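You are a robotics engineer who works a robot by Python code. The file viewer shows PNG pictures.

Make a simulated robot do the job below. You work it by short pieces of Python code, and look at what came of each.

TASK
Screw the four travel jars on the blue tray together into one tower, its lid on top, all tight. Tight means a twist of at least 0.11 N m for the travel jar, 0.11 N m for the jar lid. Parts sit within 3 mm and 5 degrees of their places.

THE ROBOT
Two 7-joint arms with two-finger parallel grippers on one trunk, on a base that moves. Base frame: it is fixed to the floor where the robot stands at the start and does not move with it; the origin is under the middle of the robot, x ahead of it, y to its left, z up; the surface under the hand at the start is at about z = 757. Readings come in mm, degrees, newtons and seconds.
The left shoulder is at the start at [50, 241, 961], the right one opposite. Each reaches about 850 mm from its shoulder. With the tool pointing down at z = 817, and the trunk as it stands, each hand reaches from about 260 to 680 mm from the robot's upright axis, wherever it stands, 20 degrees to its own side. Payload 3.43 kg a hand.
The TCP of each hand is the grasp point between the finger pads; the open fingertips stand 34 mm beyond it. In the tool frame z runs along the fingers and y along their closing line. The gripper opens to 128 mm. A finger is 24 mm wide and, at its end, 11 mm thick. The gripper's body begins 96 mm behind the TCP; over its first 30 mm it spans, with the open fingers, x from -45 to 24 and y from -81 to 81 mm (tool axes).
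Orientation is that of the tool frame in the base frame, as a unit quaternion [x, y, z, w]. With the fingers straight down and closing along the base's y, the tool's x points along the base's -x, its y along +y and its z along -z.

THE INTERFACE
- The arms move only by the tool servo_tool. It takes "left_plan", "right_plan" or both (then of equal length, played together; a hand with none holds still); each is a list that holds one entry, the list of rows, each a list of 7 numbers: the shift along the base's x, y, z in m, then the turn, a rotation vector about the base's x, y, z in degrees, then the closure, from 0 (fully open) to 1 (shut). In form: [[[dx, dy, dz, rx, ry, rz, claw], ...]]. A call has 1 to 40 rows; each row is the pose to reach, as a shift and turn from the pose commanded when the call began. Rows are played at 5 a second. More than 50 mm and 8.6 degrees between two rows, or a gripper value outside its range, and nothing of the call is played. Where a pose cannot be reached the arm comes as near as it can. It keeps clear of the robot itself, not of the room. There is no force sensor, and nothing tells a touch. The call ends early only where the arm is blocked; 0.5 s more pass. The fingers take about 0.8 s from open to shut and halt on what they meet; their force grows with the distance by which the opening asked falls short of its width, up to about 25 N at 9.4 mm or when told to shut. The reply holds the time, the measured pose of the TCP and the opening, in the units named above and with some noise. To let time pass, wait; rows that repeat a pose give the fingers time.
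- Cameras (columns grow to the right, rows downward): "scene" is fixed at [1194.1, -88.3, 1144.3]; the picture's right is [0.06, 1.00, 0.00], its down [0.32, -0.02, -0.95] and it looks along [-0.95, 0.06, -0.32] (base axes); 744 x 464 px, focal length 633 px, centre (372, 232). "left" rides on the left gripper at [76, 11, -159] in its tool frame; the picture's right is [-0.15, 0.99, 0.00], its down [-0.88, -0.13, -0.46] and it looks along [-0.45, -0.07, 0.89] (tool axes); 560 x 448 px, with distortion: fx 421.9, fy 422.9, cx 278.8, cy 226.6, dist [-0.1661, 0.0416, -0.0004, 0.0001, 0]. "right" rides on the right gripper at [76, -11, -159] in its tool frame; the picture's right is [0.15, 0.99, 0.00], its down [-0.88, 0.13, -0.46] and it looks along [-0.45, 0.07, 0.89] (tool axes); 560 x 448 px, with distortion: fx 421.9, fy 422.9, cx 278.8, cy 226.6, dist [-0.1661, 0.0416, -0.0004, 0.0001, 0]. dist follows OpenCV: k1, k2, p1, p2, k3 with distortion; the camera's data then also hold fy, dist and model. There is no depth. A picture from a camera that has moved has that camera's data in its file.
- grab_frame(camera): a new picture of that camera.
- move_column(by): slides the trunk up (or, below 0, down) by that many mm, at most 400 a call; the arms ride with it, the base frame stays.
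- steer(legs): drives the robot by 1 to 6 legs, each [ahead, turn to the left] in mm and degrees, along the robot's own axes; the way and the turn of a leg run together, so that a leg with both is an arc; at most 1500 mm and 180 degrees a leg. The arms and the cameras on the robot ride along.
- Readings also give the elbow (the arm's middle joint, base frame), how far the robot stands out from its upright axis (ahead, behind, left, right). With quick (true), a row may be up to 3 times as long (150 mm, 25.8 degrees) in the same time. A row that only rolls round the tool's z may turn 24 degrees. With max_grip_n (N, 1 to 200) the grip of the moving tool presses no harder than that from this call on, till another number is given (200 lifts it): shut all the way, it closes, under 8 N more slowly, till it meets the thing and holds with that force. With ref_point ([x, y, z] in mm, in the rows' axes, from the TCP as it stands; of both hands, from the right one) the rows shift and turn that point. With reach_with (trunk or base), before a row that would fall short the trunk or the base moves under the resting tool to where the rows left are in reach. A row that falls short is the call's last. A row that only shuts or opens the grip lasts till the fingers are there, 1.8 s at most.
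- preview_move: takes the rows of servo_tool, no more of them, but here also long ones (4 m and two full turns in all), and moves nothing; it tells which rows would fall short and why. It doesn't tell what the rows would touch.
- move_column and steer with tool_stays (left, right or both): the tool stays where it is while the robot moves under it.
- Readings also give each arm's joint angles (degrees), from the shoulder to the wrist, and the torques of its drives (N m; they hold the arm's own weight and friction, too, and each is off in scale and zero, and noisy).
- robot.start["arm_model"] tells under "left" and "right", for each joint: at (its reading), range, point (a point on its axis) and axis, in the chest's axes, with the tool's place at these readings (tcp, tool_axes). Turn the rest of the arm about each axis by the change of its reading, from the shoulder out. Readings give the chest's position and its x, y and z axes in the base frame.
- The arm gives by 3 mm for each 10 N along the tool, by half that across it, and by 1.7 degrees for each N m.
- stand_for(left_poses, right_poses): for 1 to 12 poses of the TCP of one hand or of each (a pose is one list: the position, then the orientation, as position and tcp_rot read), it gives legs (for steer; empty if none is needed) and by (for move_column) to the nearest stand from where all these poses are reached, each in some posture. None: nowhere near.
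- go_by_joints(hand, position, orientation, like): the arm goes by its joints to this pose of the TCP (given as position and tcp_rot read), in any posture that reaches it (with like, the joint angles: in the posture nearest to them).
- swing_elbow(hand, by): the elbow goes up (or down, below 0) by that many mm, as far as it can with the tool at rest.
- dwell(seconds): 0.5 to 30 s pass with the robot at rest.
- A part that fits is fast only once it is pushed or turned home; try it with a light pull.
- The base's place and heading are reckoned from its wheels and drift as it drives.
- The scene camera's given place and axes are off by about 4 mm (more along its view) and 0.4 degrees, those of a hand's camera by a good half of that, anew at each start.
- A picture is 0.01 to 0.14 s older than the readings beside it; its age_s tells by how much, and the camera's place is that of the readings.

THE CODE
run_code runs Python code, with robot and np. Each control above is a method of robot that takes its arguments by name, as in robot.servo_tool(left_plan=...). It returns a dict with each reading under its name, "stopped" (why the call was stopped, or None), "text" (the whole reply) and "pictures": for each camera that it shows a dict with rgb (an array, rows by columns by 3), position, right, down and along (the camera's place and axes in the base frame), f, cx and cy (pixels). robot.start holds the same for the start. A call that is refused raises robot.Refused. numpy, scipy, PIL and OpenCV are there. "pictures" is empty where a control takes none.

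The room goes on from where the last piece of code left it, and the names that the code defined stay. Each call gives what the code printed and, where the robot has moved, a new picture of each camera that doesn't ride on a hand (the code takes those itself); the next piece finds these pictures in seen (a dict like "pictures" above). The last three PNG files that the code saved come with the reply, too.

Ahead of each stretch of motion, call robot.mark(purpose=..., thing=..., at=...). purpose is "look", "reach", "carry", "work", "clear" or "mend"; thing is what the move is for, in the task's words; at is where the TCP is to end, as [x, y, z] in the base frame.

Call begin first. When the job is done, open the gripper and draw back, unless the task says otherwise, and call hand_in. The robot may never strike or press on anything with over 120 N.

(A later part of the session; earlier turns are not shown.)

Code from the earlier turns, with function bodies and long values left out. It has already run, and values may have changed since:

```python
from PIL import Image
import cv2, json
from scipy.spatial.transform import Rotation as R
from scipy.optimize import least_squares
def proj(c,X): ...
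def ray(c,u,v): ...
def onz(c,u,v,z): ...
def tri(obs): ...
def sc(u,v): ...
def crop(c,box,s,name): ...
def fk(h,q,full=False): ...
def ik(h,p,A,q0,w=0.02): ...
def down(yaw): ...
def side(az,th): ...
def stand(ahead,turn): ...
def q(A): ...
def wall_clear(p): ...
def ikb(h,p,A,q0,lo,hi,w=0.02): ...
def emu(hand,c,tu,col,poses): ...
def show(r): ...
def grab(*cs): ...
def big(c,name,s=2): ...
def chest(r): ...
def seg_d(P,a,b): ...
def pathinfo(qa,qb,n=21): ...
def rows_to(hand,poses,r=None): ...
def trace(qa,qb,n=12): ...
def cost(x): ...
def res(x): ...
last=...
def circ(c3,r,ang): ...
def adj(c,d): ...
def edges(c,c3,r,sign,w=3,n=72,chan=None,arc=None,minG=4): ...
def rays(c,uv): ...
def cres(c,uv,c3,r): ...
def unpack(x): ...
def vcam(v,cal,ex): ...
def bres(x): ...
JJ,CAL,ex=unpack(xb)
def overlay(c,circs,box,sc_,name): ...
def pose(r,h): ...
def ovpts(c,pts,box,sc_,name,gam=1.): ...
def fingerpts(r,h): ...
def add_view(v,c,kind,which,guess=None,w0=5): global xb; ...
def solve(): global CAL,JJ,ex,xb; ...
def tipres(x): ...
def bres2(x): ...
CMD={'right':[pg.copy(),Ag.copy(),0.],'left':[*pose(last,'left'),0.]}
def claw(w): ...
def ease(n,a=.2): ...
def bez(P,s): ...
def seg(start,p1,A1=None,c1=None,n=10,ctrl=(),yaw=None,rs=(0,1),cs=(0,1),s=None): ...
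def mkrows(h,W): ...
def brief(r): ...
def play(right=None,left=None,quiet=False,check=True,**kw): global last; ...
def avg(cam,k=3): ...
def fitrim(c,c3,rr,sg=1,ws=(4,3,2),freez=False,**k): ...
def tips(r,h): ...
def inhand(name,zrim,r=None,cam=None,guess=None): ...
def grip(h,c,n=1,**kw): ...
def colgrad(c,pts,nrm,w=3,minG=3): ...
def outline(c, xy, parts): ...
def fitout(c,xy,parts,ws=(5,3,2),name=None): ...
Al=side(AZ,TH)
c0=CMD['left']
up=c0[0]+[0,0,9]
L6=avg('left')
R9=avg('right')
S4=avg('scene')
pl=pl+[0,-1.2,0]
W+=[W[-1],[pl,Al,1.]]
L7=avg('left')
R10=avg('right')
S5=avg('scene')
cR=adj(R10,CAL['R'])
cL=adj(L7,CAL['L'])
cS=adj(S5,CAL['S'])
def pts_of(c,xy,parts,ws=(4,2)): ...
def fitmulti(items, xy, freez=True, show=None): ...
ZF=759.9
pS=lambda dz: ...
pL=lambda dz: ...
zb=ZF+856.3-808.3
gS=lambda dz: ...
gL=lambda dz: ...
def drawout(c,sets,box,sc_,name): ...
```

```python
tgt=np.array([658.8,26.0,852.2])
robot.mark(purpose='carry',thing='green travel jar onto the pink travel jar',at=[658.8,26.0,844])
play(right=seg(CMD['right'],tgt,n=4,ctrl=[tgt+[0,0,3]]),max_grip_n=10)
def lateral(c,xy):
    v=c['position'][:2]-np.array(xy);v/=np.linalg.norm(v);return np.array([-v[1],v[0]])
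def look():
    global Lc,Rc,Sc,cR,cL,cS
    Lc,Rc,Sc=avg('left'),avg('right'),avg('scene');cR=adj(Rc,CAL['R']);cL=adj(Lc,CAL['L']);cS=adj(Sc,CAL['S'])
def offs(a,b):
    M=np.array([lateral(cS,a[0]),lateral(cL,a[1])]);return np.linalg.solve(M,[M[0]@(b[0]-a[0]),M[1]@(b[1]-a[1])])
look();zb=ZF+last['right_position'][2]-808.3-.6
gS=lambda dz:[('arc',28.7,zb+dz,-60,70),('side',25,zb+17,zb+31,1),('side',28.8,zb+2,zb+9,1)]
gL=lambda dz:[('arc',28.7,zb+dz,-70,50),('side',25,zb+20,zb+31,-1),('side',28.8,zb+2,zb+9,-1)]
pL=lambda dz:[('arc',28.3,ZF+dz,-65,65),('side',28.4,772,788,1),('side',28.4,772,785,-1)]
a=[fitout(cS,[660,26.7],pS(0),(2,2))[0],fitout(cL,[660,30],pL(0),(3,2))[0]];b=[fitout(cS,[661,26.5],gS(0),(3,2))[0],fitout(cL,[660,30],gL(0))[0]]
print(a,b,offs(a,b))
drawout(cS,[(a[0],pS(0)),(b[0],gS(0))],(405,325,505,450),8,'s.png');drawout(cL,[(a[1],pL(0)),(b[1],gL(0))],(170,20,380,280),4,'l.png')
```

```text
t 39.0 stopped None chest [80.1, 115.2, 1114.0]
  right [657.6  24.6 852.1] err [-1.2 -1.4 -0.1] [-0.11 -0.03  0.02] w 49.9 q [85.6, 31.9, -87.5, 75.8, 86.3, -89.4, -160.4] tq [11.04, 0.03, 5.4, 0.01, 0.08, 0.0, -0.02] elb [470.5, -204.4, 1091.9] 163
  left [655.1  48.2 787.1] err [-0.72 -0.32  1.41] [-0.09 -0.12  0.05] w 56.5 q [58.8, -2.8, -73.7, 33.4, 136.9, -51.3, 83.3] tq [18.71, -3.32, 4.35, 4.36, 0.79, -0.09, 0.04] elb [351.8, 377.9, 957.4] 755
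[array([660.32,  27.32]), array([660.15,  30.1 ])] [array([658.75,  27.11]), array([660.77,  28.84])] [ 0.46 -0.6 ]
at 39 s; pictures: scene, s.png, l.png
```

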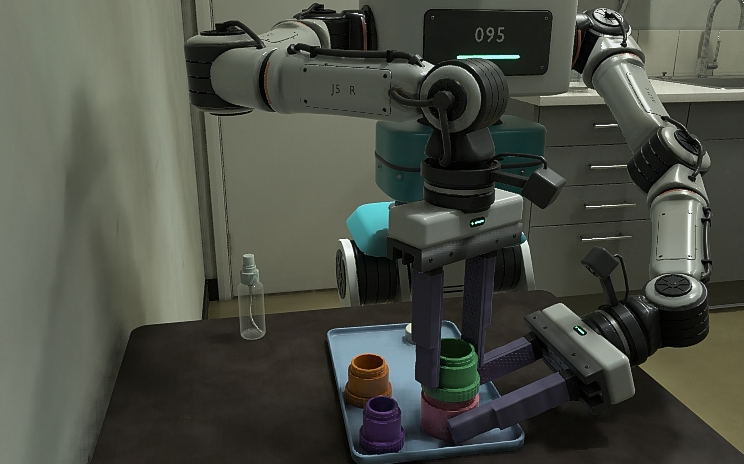

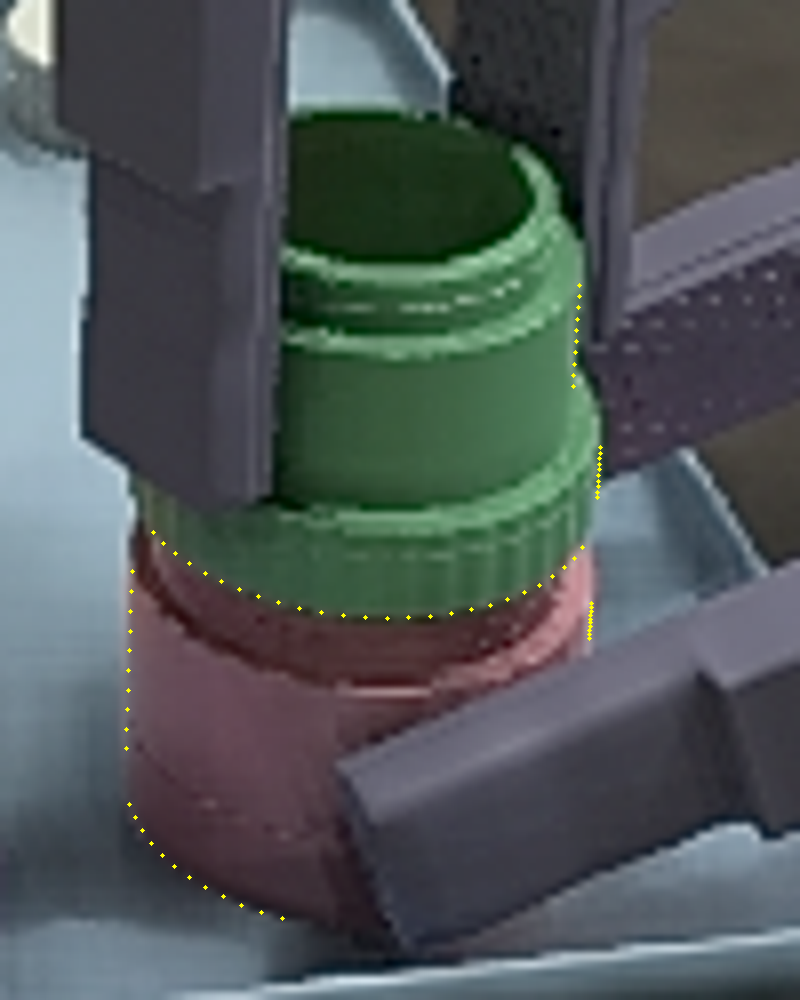

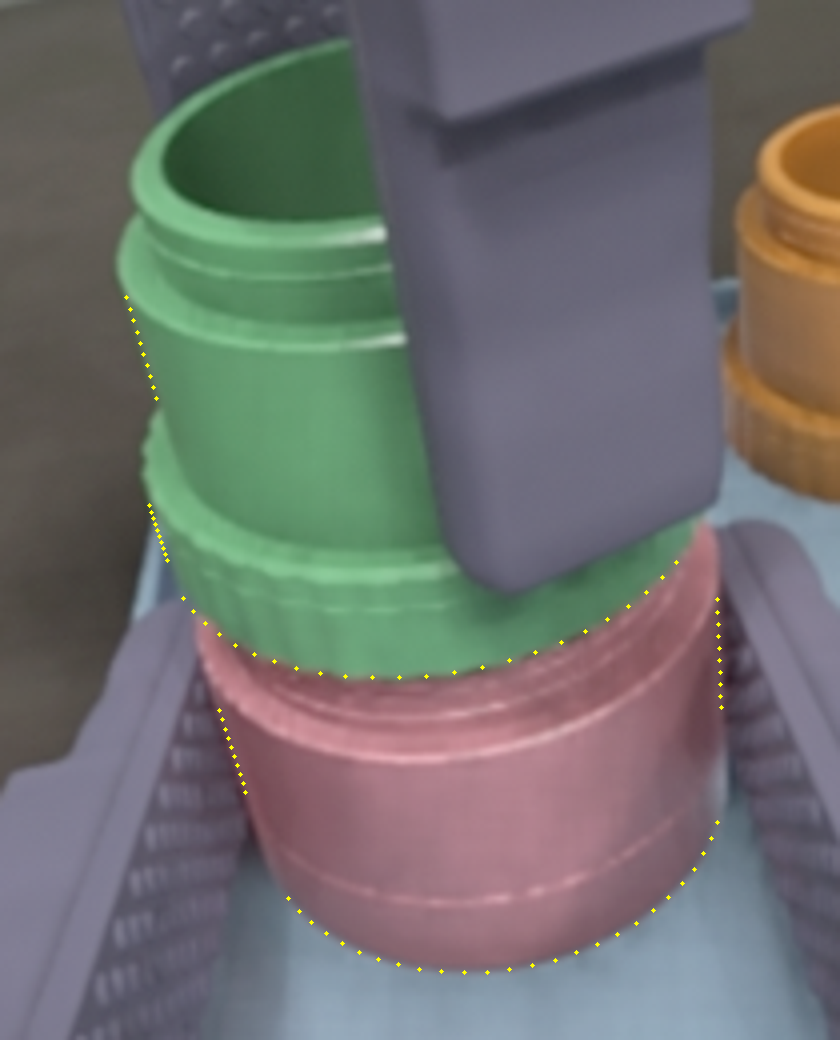

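```python
tgt=np.array([658.5,26.3,843.0])
play(right=seg(CMD['right'],tgt,n=5))
look()
def zfit(c,xy,f):
    ok,E=pts_of(c,xy,f(0),(4,2))
    s=least_squares(lambda x:((E-outline(c,xy,f(x[0]))[0][ok])*outline(c,xy,f(x[0]))[1][ok]).sum(1),[0],loss='cauchy',f_scale=.4);return s.x[0]
crop(Lc,(170,40,380,280),4,'l.png');crop(Sc,(405,325,505,450),8,'s.png')
def arcz(c,xy,r,z,a0,a1,w=4):
    for ww in(w,2):
        f=lambda zz:[('arc',r,zz,a0,a1)]
        p,n=outline(c,xy,f(z));d=colgrad(c,p,n,ww);p2,_=outline(c,xy,f(z+1));k=((p2-p)*n).sum(1);z=z+np.nanmedian(d/k)
    return round(z,2)
print('green bottom',arcz(cL,a[1],28.7,795,-50,20),arcz(cS,a[0],28.7,795,-40,10))
```

```text
t 40.2 stopped None chest [79.7, 115.4, 1114.1]
  right [658.7  27.4 846.9] err [0.2 1.1 3.9] [-0.11 -0.03  0.02] w 49.9 q [85.0, 31.7, -87.6, 75.6, 85.9, -88.8, -160.6] tq [7.97, 0.5, 3.85, -0.3, -0.23, 0.23, -0.07] elb [468.4, -203.3, 1089.6] 164
  left [655.2  48.5 787.1] err [-0.62 -0.02  1.41] [-0.08 -0.25  0.14] w 56.5 q [58.8, -2.9, -73.6, 33.2, 136.9, -51.3, 83.2] tq [19.06, -3.87, 3.95, 5.28, 0.84, -0.57, 0.11] elb [351.3, 373.8, 957.0] 751
green bottom 794.01 794.13
at 40 s; pictures: scene, l.png, s.png
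```

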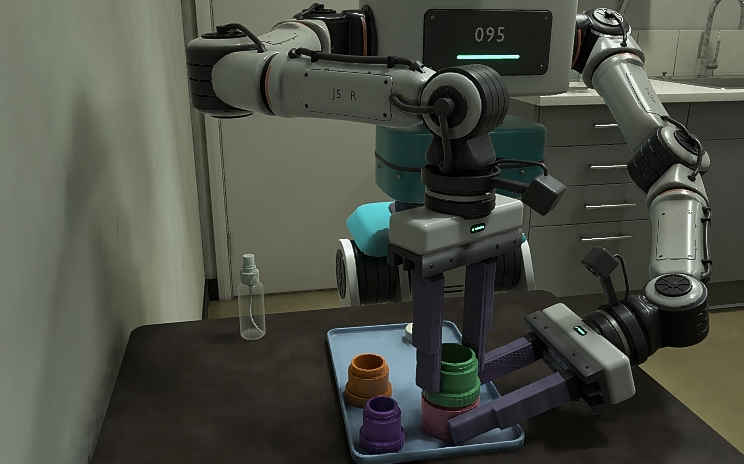

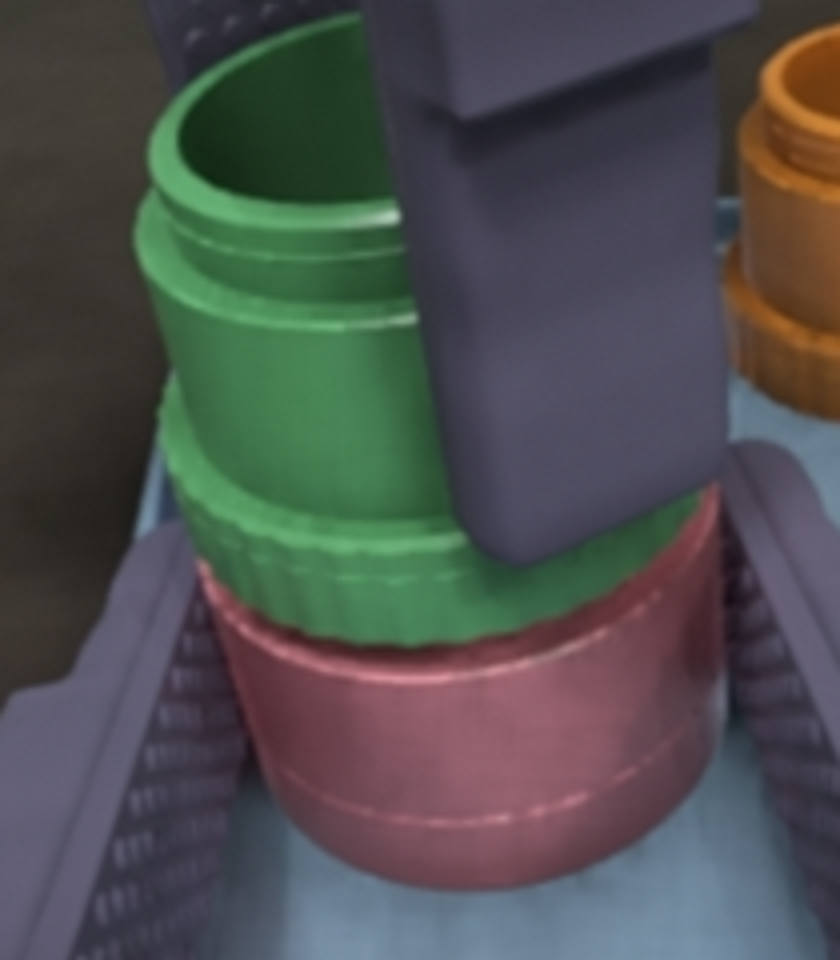

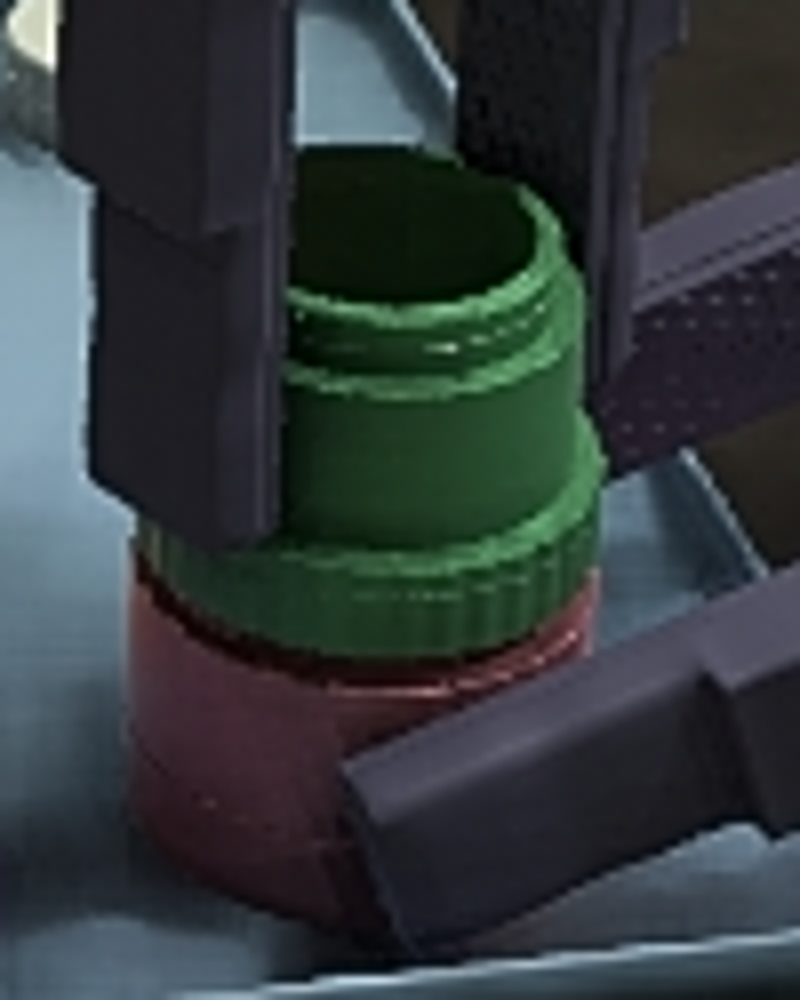

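```python
def roll(deg,step=18,dz=0,**kw):
    n=max(2,int(np.ceil(abs(deg)/step))+1);s=ease(n,.15)
    return play(right=seg(CMD['right'],CMD['right'][0]+[0,0,dz],n=n,yaw=-deg,s=s),check=False,**kw)
robot.mark(purpose='work',thing='green travel jar (screw on)',at=[658.5,26.3,843])
roll(180)
look();crop(Lc,(170,40,380,280),4,'l.png');crop(Sc,(405,325,505,450),8,'s.png');crop(Rc,(190,100,370,270),5,'r.png')
```

```text
t 43.0 stopped None chest [78.3, 114.4, 1110.9]
  right [658.8  26.6 845.8] err [0.3 0.3 2.8] [ 0.14 -0.44  0.02] w 49.9 q [83.2, 32.0, -84.3, 76.2, 83.6, -90.2, 19.5] tq [8.6, 0.55, 4.47, 0.16, 0.33, -0.78, 0.02] elb [466.8, -206.2, 1079.2] 162
  left [654.5  47.8 784.6] err [-1.32 -0.72 -1.09] [ 0.04 -0.32 -0.11] w 56.5 q [59.0, -2.4, -74.0, 34.5, 136.7, -50.9, 84.0] tq [19.43, -1.6, 5.35, 3.67, 0.89, 0.65, 0.11] elb [353.4, 380.5, 955.7] 758
at 43 s; pictures: scene, l.png, s.png, r.png
```

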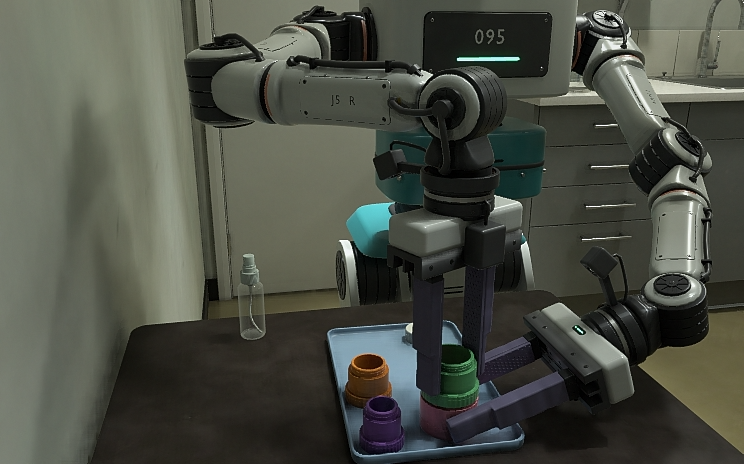

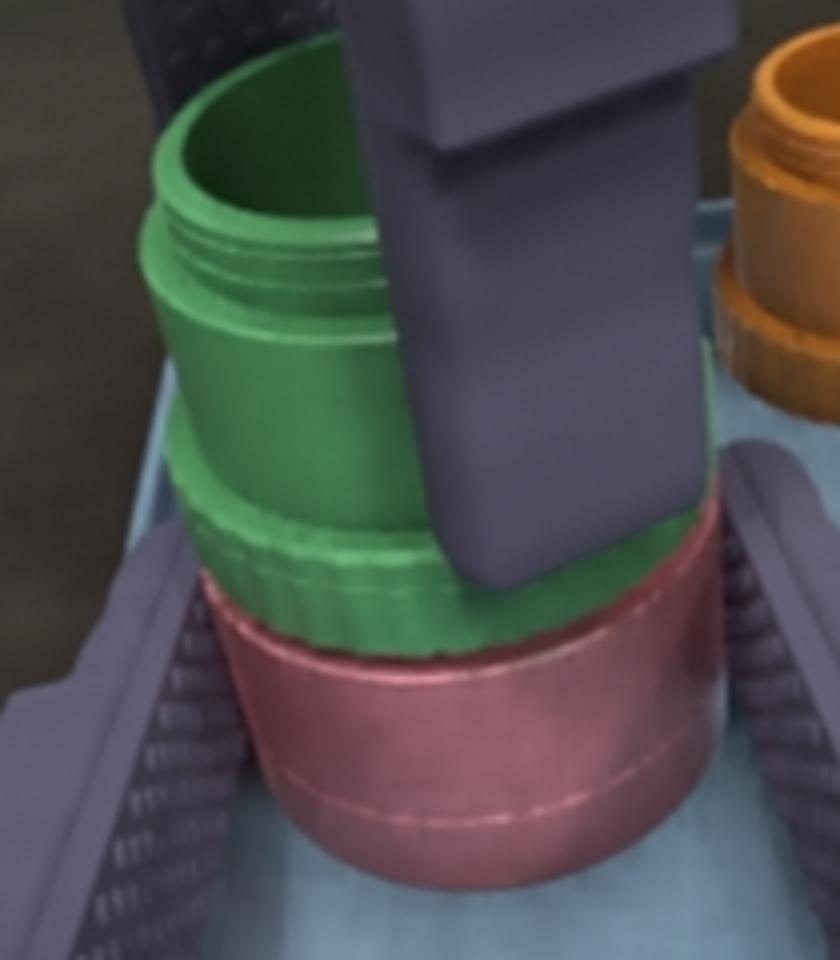

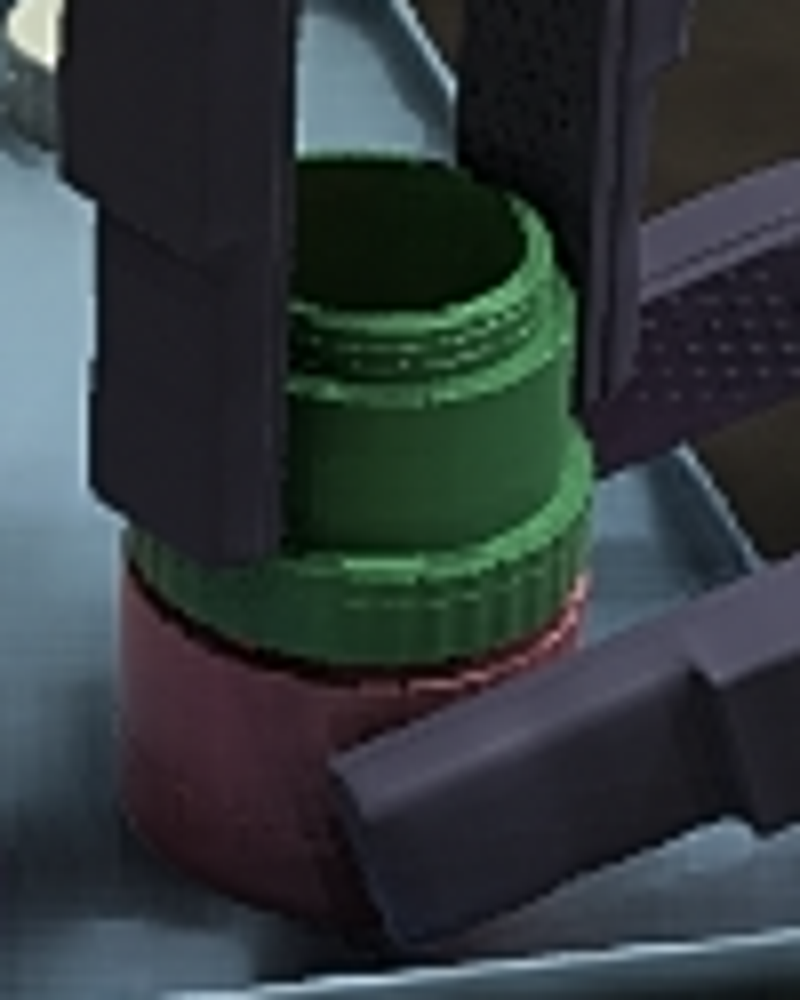

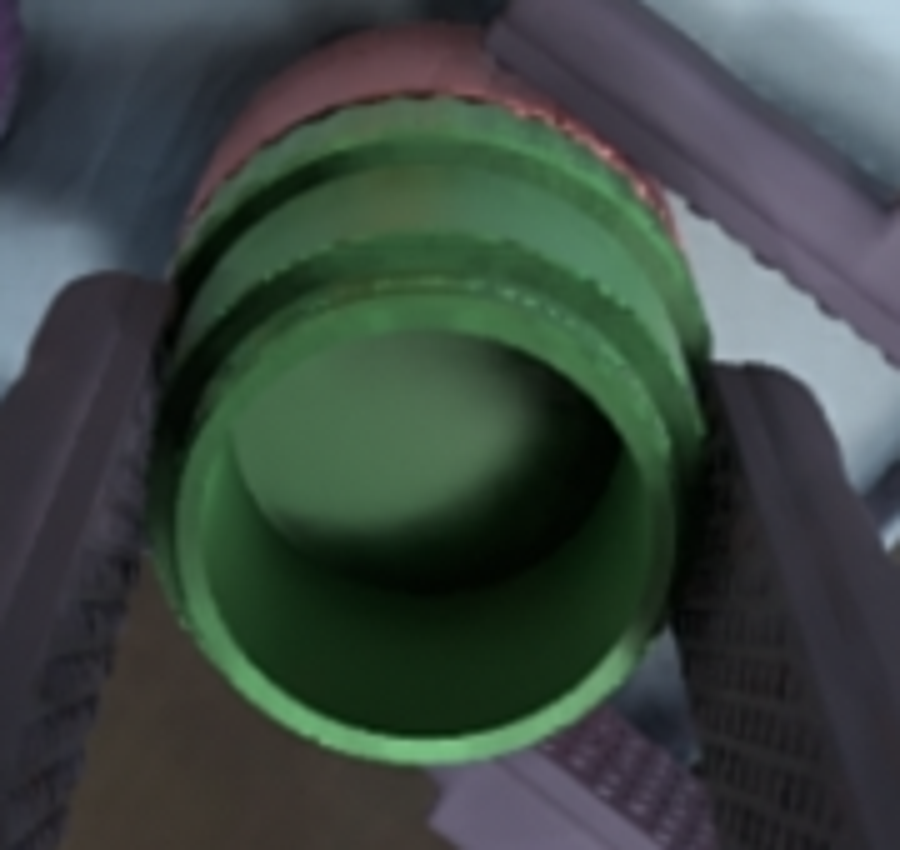

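```python
def tq(r=None): return (r or last)['right_joint torques'][6]
roll(100)
if abs(tq())<.12: roll(46)
look();crop(Lc,(170,40,380,280),4,'l.png');crop(Sc,(405,325,505,450),8,'s.png');crop(Rc,(190,100,370,270),5,'r.png')
```

```text
t 44.7 stopped None chest [78.3, 114.4, 1110.5]
  right [660.1  25.5 845. ] err [ 1.6 -0.8  2. ] [-0.32 -0.07 -0.09] w 49.9 q [81.3, 31.4, -81.3, 75.6, 81.6, -92.3, 119.3] tq [8.92, -0.35, 5.05, 0.9, 0.5, -0.11, 0.05] elb [467.7, -205.6, 1071.4] 162
  left [655.1  49.4 786.3] err [-0.72  0.88  0.61] [-0.07 -0.34  0.01] w 56.5 q [58.9, -2.2, -73.8, 34.6, 136.8, -51.0, 83.9] tq [19.82, -2.93, 5.03, 4.35, 0.98, 0.37, 0.08] elb [352.0, 379.1, 954.2] 757
t 45.8 stopped None chest [81.0, 116.0, 1111.7]
  right [658.9  25.3 843.9] err [ 0.4 -1.   0.9] [-0.16  0.03 -0.19] w 49.9 q [80.6, 31.5, -80.5, 75.7, 81.0, -92.5, 165.1] tq [9.7, -0.21, 4.33, 0.8, 0.3, -0.03, 0.05] elb [466.3, -204.9, 1071.4] 163
  left [655.1  49.2 786.3] err [-0.72  0.68  0.61] [-0.09 -0.21 -0.09] w 56.5 q [58.9, -2.6, -73.8, 34.0, 136.9, -51.2, 83.6] tq [19.98, -3.15, 4.96, 4.75, 0.97, 0.19, 0.11] elb [355.9, 380.2, 957.8] 757
at 46 s; pictures: scene, l.png, s.png, r.png
```

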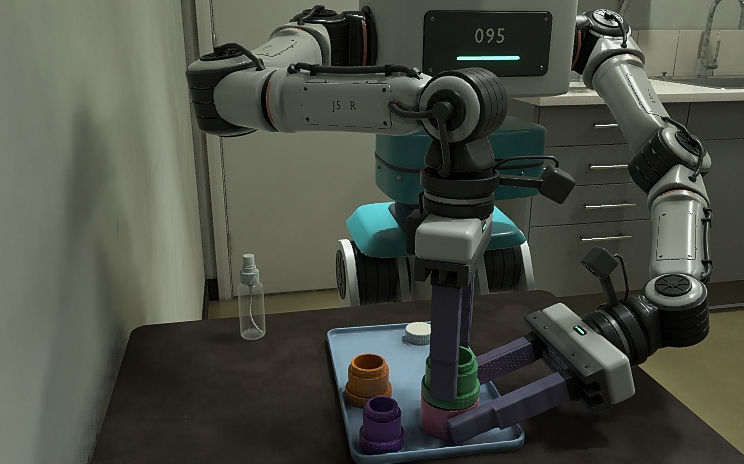

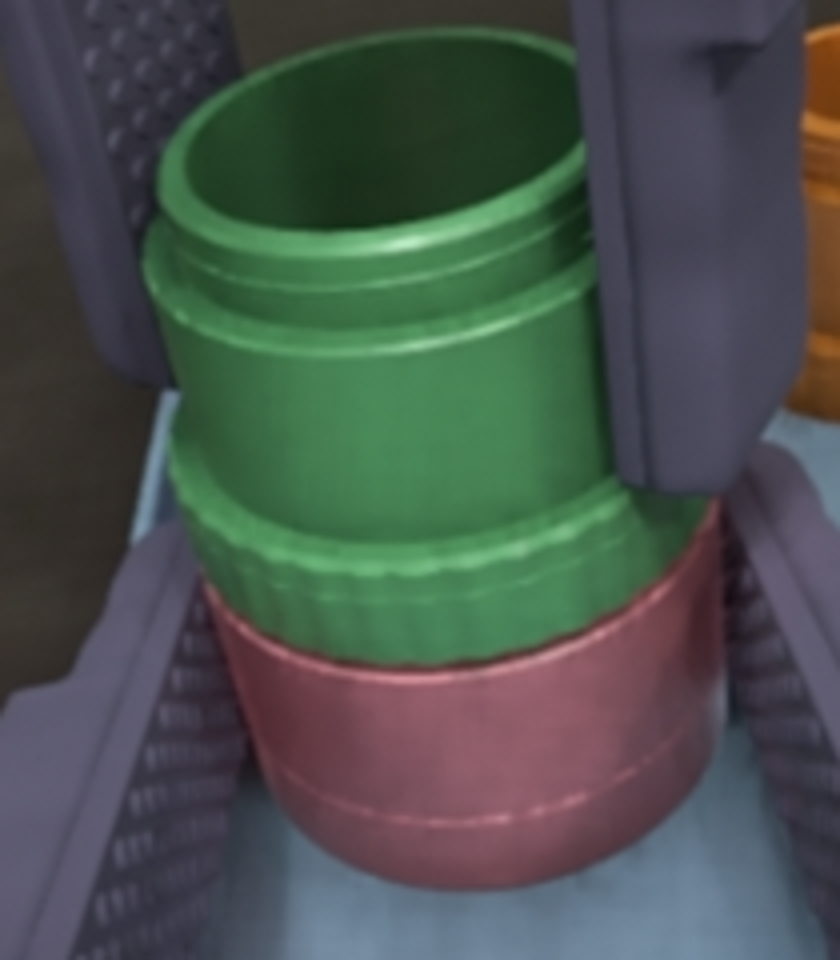

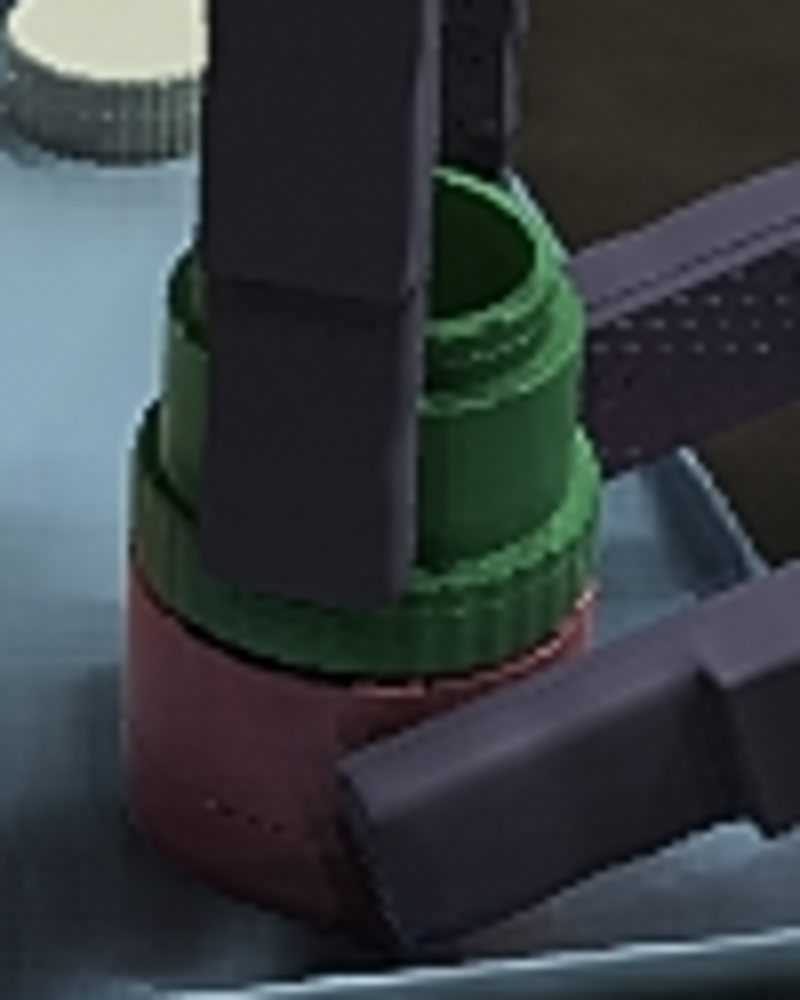

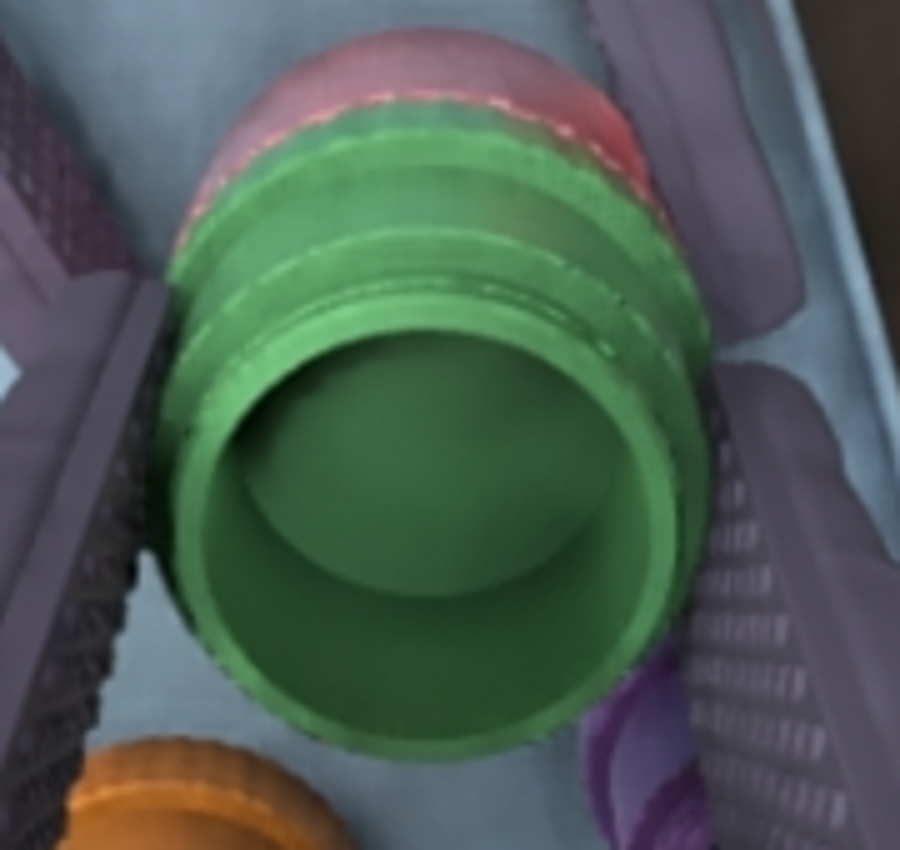

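```python
def regrip(back,wopen,dz=0,**kw):
    p,A,_=CMD['right'];W=[[p,A,claw(wopen)]]
    n=int(np.ceil(back/21))+1;W+=seg(W[-1],p,n=n,yaw=back,s=ease(n,.1));W.append([W[-1][0],W[-1][1],1.])
    return play(right=W,check=False,**kw)
regrip(130,61)
hist=[]
for d in(40,25,25,20,20):
    r=roll(d,step=14,quiet=True);p,A=pose(r,'right')
    hist.append(d);print(sum(hist),'j7',r['right_joint angles'][6],'tq',tq(),'z',p[2],'yawerr',R.from_matrix(A@CMD['right'][1].T).as_rotvec(degrees=True)[2],'L',r['left_joint torques'])
    if tq()>.17: break
look();crop(Lc,(170,40,380,280),4,'l.png');crop(Sc,(405,325,505,450),8,'s.png');crop(Rc,(190,100,370,270),5,'r.png')
```

```text
t 49.6 stopped None chest [81.1, 115.9, 1111.8]
  right [657.1  27.  843.7] err [-1.4  0.7  0.7] [ 0.13 -0.09  0.  ] w 50.4 q [82.1, 31.8, -83.2, 75.8, 82.9, -90.8, 35.1] tq [9.88, -0.68, 4.54, 0.34, -0.03, -0.09, 0.0] elb [468.7, -207.1, 1075.4] 161
  left [654.5  48.2 785.3] err [-1.32 -0.32 -0.39] [-0.16 -0.15 -0.14] w 56.5 q [58.9, -2.6, -73.8, 33.9, 136.9, -51.1, 83.7] tq [18.93, -2.83, 4.42, 4.75, 0.84, -0.22, 0.05] elb [352.7, 376.1, 958.6] 754
40 j7 75.3 tq 0.02 z 843.4 yawerr 0.13395049012824498 L [18.63, -2.59, 4.99, 3.39, 0.85, 0.01, 0.0]
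65 j7 100.5 tq 0.05 z 843.2 yawerr -0.26181879074560477 L [19.37, -2.28, 4.36, 3.02, 0.68, 0.21, 0.09]
90 j7 125.4 tq 0.03 z 842.0 yawerr -0.03539567820754447 L [18.77, -1.75, 4.42, 3.41, 0.68, 0.43, 0.17]
110 j7 145.3 tq 0.04 z 842.7 yawerr 0.027534775663474655 L [18.68, -0.47, 4.57, 2.58, 0.62, 0.92, 0.21]
130 j7 165.1 tq 0.01 z 841.2 yawerr -0.09503256361636532 L [19.26, -1.02, 4.24, 3.03, 0.52, 0.52, 0.14]
at 55 s; pictures: scene, l.png, s.png, r.png
```

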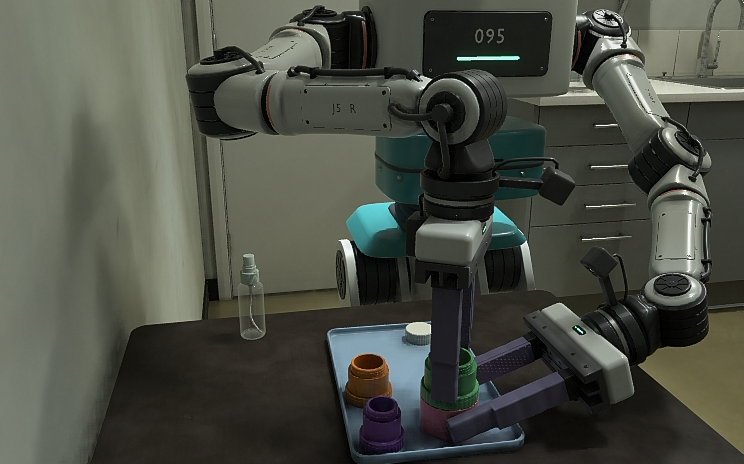

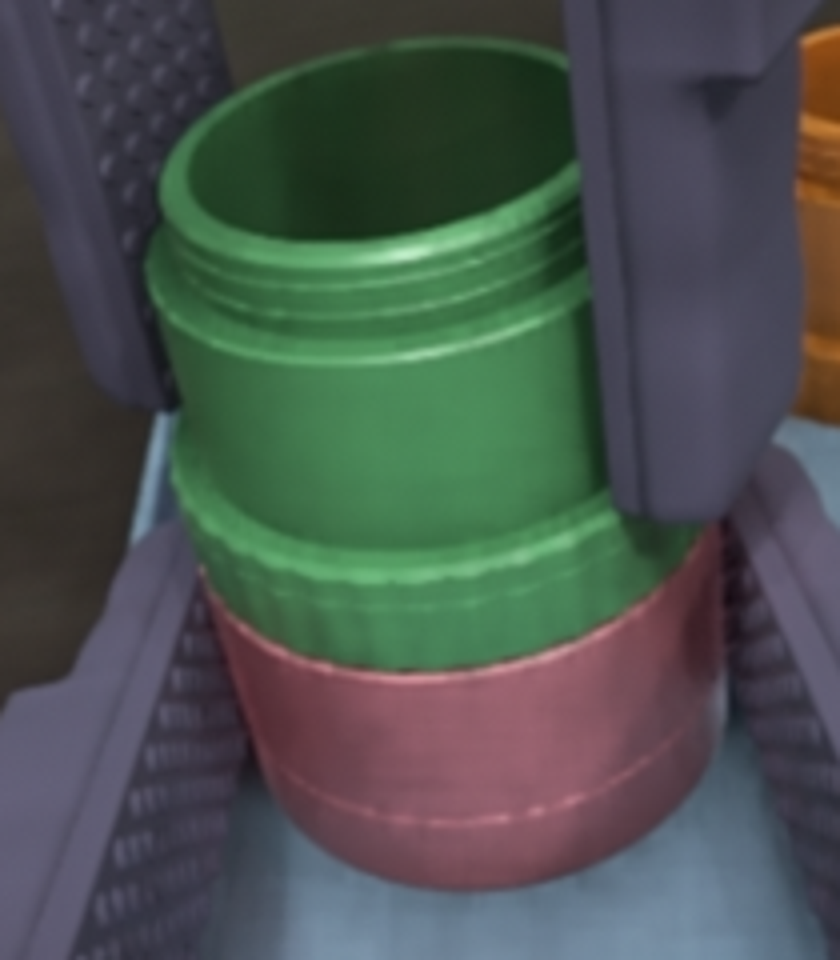

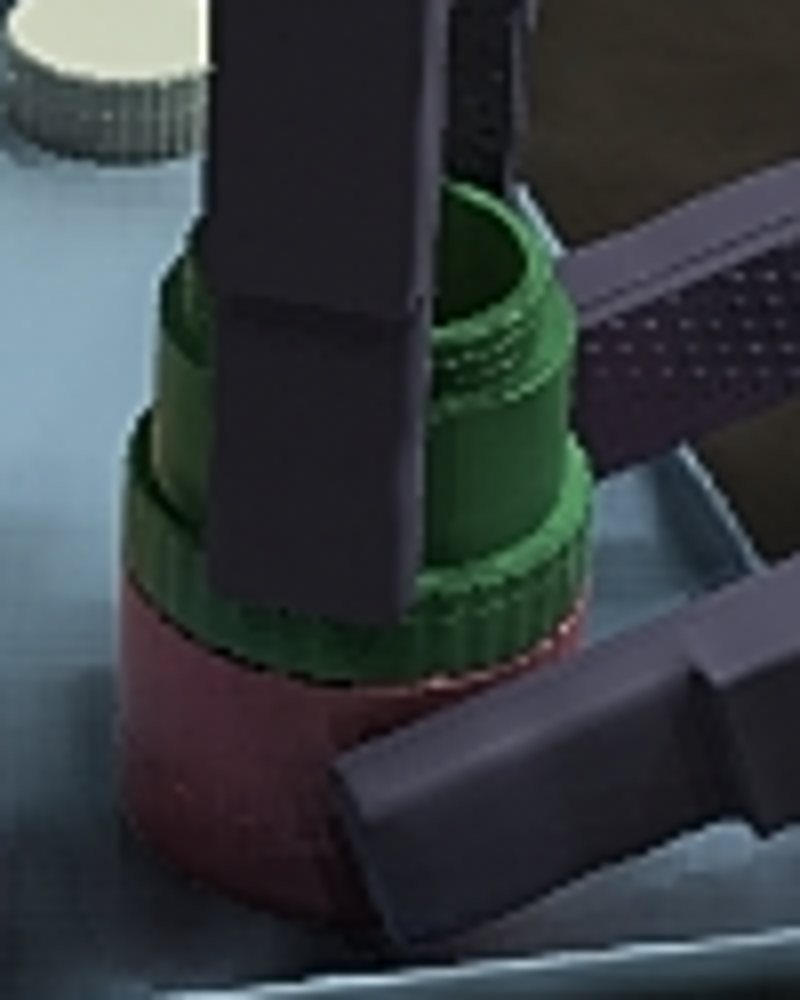

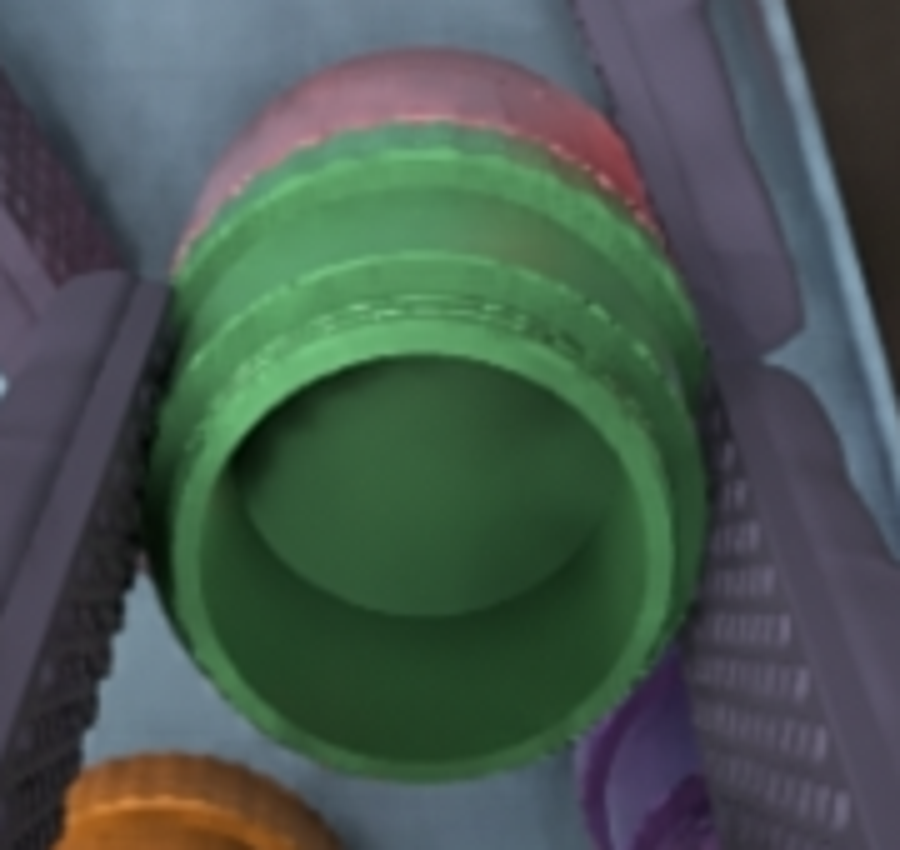

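```python
def tighten(steps,lim=.17):
    tot=0
    for d in steps:
        d=min(d,167-last['right_joint angles'][6])
        if d<4: break
        r=roll(d,step=14,quiet=True);p,A=pose(r,'right');tot+=d
        print(round(tot),'j7',r['right_joint angles'][6],'tq',tq(),'p',p,'yawerr',round(R.from_matrix(A@CMD['right'][1].T).as_rotvec(degrees=True)[2],2),'w',r['right_grip_width'],'R',r['right_joint torques'])
        if tq()>lim: return True
    return False
def pics(dz=0):
    look();crop(Lc,(150,0,400,280),3,'l.png');crop(Sc,(395,235,515,450),5,'s.png');crop(Rc,(180,80,380,280),4,'r.png')
regrip(110,61)
print(tighten([30,20,20,20,20]));pics()
```

```text
t 58.3 stopped None chest [80.1, 115.6, 1110.0]
  right [658.   27.3 842.3] err [-0.5  1.  -0.7] [-0.12 -0.11 -0.15] w 50.3 q [82.8, 31.7, -83.9, 76.0, 83.4, -90.8, 55.7] tq [10.51, -0.29, 5.4, 0.05, -0.05, -0.19, -0.02] elb [465.4, -208.3, 1075.6] 160
  left [656.   49.2 785.7] err [0.18 0.68 0.01] [-0.09 -0.21 -0.09] w 56.5 q [59.0, -2.2, -73.9, 34.9, 136.8, -50.8, 84.3] tq [18.96, -3.36, 4.7, 3.77, 0.8, -0.07, -0.04] elb [351.8, 381.8, 954.2] 759
30 j7 85.5 tq 0.04 p [658.1  27.3 842.1] yawerr -0.21 w 50.3 R [10.62, 0.68, 5.54, 0.57, -0.03, -0.26, 0.04]
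50 j7 105.4 tq 0.01 p [658.2  27.5 842. ] yawerr -0.18 w 50.3 R [10.65, 0.1, 5.1, 0.19, -0.15, -0.56, 0.01]
70 j7 124.9 tq 0.1 p [658.1  27.5 841.9] yawerr 0.38 w 50.3 R [11.03, -0.1, 5.0, -0.28, -0.17, -0.69, 0.1]
90 j7 144.6 tq 0.17 p [658.3  25.5 842.7] yawerr 0.35 w 50.0 R [11.58, 0.17, 5.67, 0.33, 0.19, -0.36, 0.17]
110 j7 164.9 tq 0.24 p [657.5  25.6 843.5] yawerr 0.22 w 50.6 R [10.87, -0.36, 6.14, 0.74, 0.02, -0.04, 0.24]
True
at 64 s; pictures: scene, l.png, s.png, r.png
```

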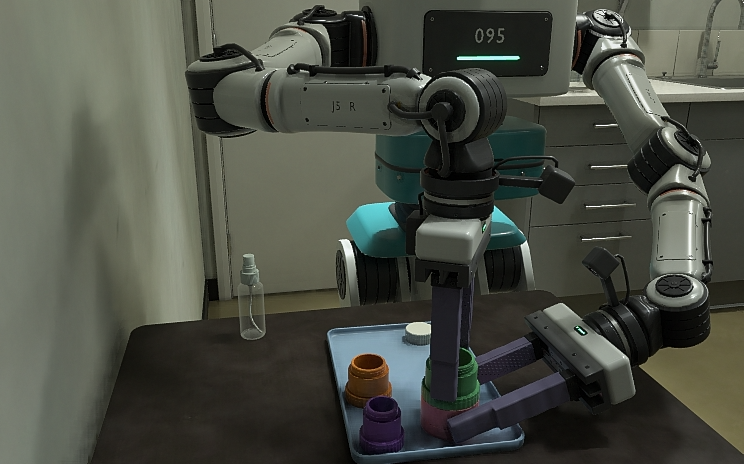

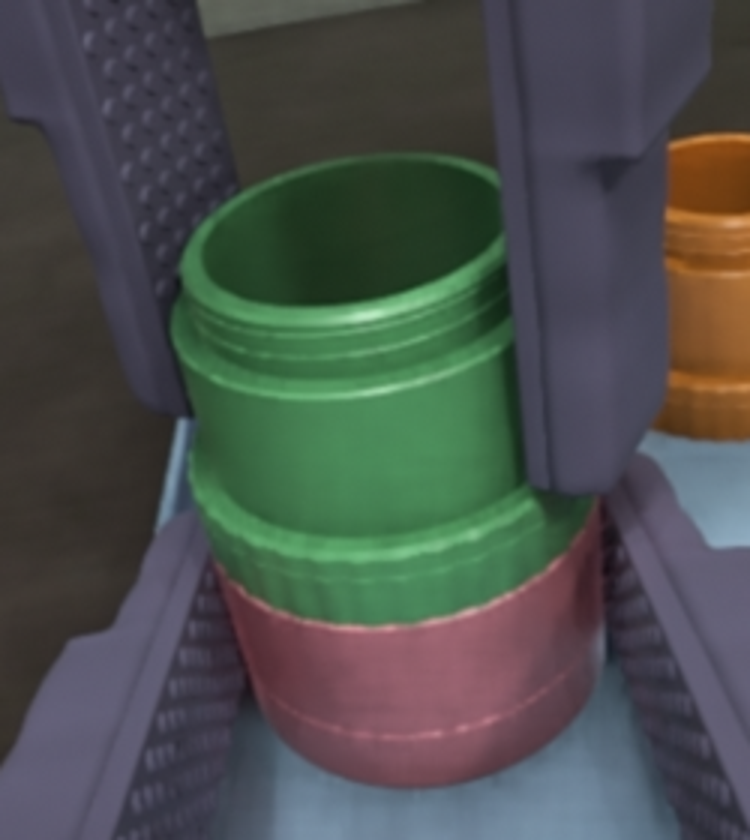

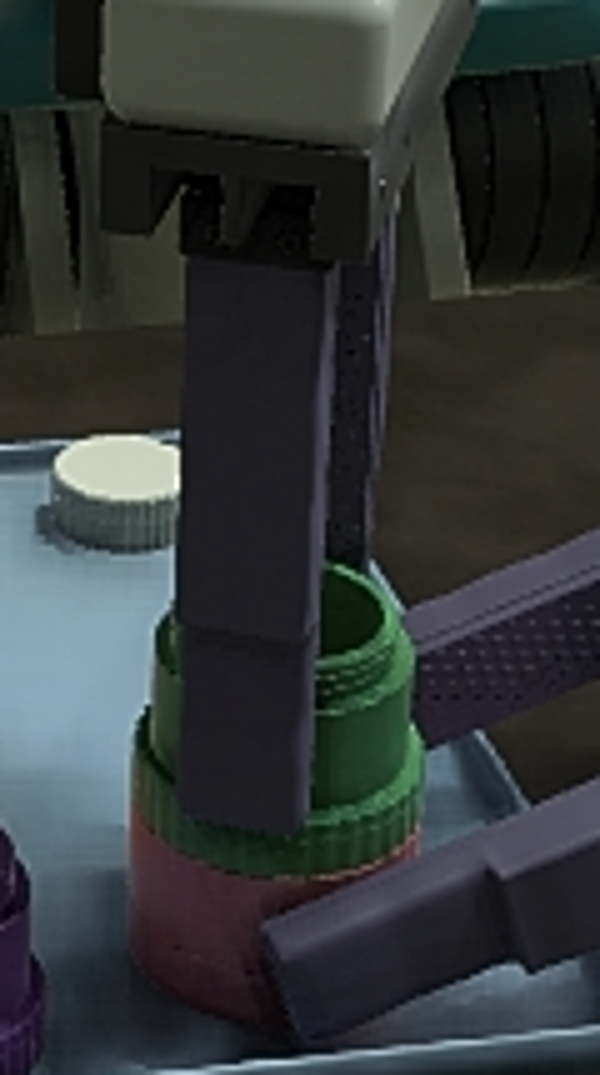

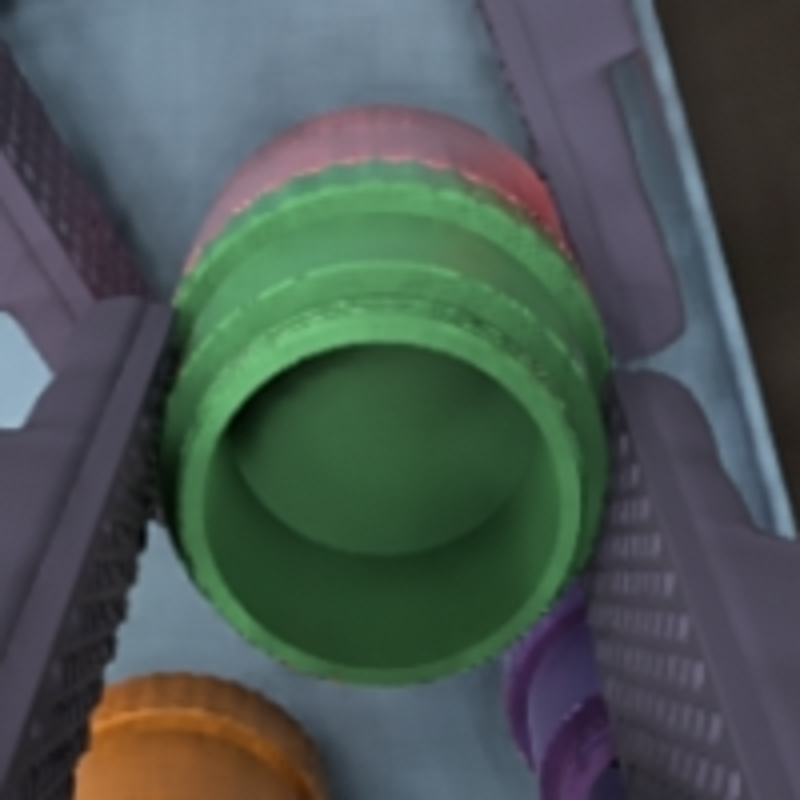

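```python
print('green rim',fitrim(cR,[658.5,26,835.3],19.17),fitrim(cS,[660,26.5,835.3],19.17,arc=(20,150)),fitrim(cL,[660,30,835.3],19.17,arc=(-60,150)))
print('orange',fitrim(cS,[606.5,-51.8,801.6],15.72),fitrim(cR,[606.5,-51.8,801.6],15.72))
op=np.array([606.0,-51.5,808.5])
p,A,_=CMD['right']
robot.mark(purpose='clear',thing='green travel jar',at=[p[0],p[1],880])
grip('right',claw(63),quiet=True)
robot.mark(purpose='reach',thing='orange travel jar',at=list(op))
up=p+[0,0,36]
W=seg(CMD['right'],up,n=5,yaw=36,s=np.array([.12,.32,.55,.78,1]))
s_=ease(34,.2)[17:];s_=(s_-ease(34,.2)[16])/(1-ease(34,.2)[16])
W+=seg(W[-1],op+[0,0,46],None,claw(62),n=17,yaw=120,ctrl=[up+[0,0,14],op+[0,0,90],op+[0,0,75]],s=s_)
print(np.array([w[0] for w in W]))
play(right=W)
look();big(Rc,'r.png')
print('orange',fitrim(cS,[606.5,-51.8,801.6],15.72),fitrim(cR,[606.5,-51.8,801.6],15.72))
```

```text
green rim (array([658.66,  26.34, 835.3 ]), 72, 0.12) (array([658.48,  27.55, 835.3 ]), 71, 0.13) (array([660.03,  30.57, 835.3 ]), 72, 0.12)
orange (array([606.22, -51.79, 801.6 ]), 71, 0.14) (array([606.37, -52.39, 801.6 ]), 39, 0.09)
[[658.5   26.3  847.32]
 [658.5   26.3  854.52]
 [658.5   26.3  862.8 ]
 [658.5   26.3  871.08]
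 [658.5   26.3  879.  ]
 [655.31  21.58 884.41]
 [650.94  15.1  887.01]
 [646.42   8.4  888.67]
 [641.85   1.63 889.78]
 [637.25  -5.18 890.44]
 [632.64 -12.02 890.67]
 [628.03 -18.85 890.44]
 [623.44 -25.66 889.67]
 [618.9  -32.38 888.18]
 [614.52 -38.87 885.63]
 [610.57 -44.73 881.44]
 [607.77 -48.88 875.39]
 [606.52 -50.72 869.1 ]
 [606.12 -51.33 863.67]
 [606.02 -51.47 859.4 ]
 [606.   -51.5  856.34]
 [606.   -51.5  854.5 ]]
t 69.8 stopped None chest [79.3, 115.7, 1112.5]
  right [606.1 -52.  854.7] err [ 0.1 -0.5  0.2] [ 0.17  0.19 -0.08] w 62.2 q [81.8, 49.5, -82.6, 95.8, 85.0, -91.6, 11.8] tq [8.82, -0.07, 5.95, 0.36, 0.09, -0.13, 0.06] elb [427.7, -292.4, 1080.8] 82
  left [655.9  48.7 785.8] err [0.08 0.18 0.11] [ 0.09 -0.19  0.21] w 56.5 q [58.9, -2.5, -73.8, 34.1, 136.9, -51.1, 83.7] tq [18.85, -3.4, 4.49, 4.37, 0.82, -0.05, 0.02] elb [353.2, 381.8, 954.9] 759
orange (array([606.11, -51.74, 801.6 ]), 62, 0.2) (array([605.67, -54.85, 801.6 ]), 72, 0.11)
at 70 s; pictures: scene, r.png
```

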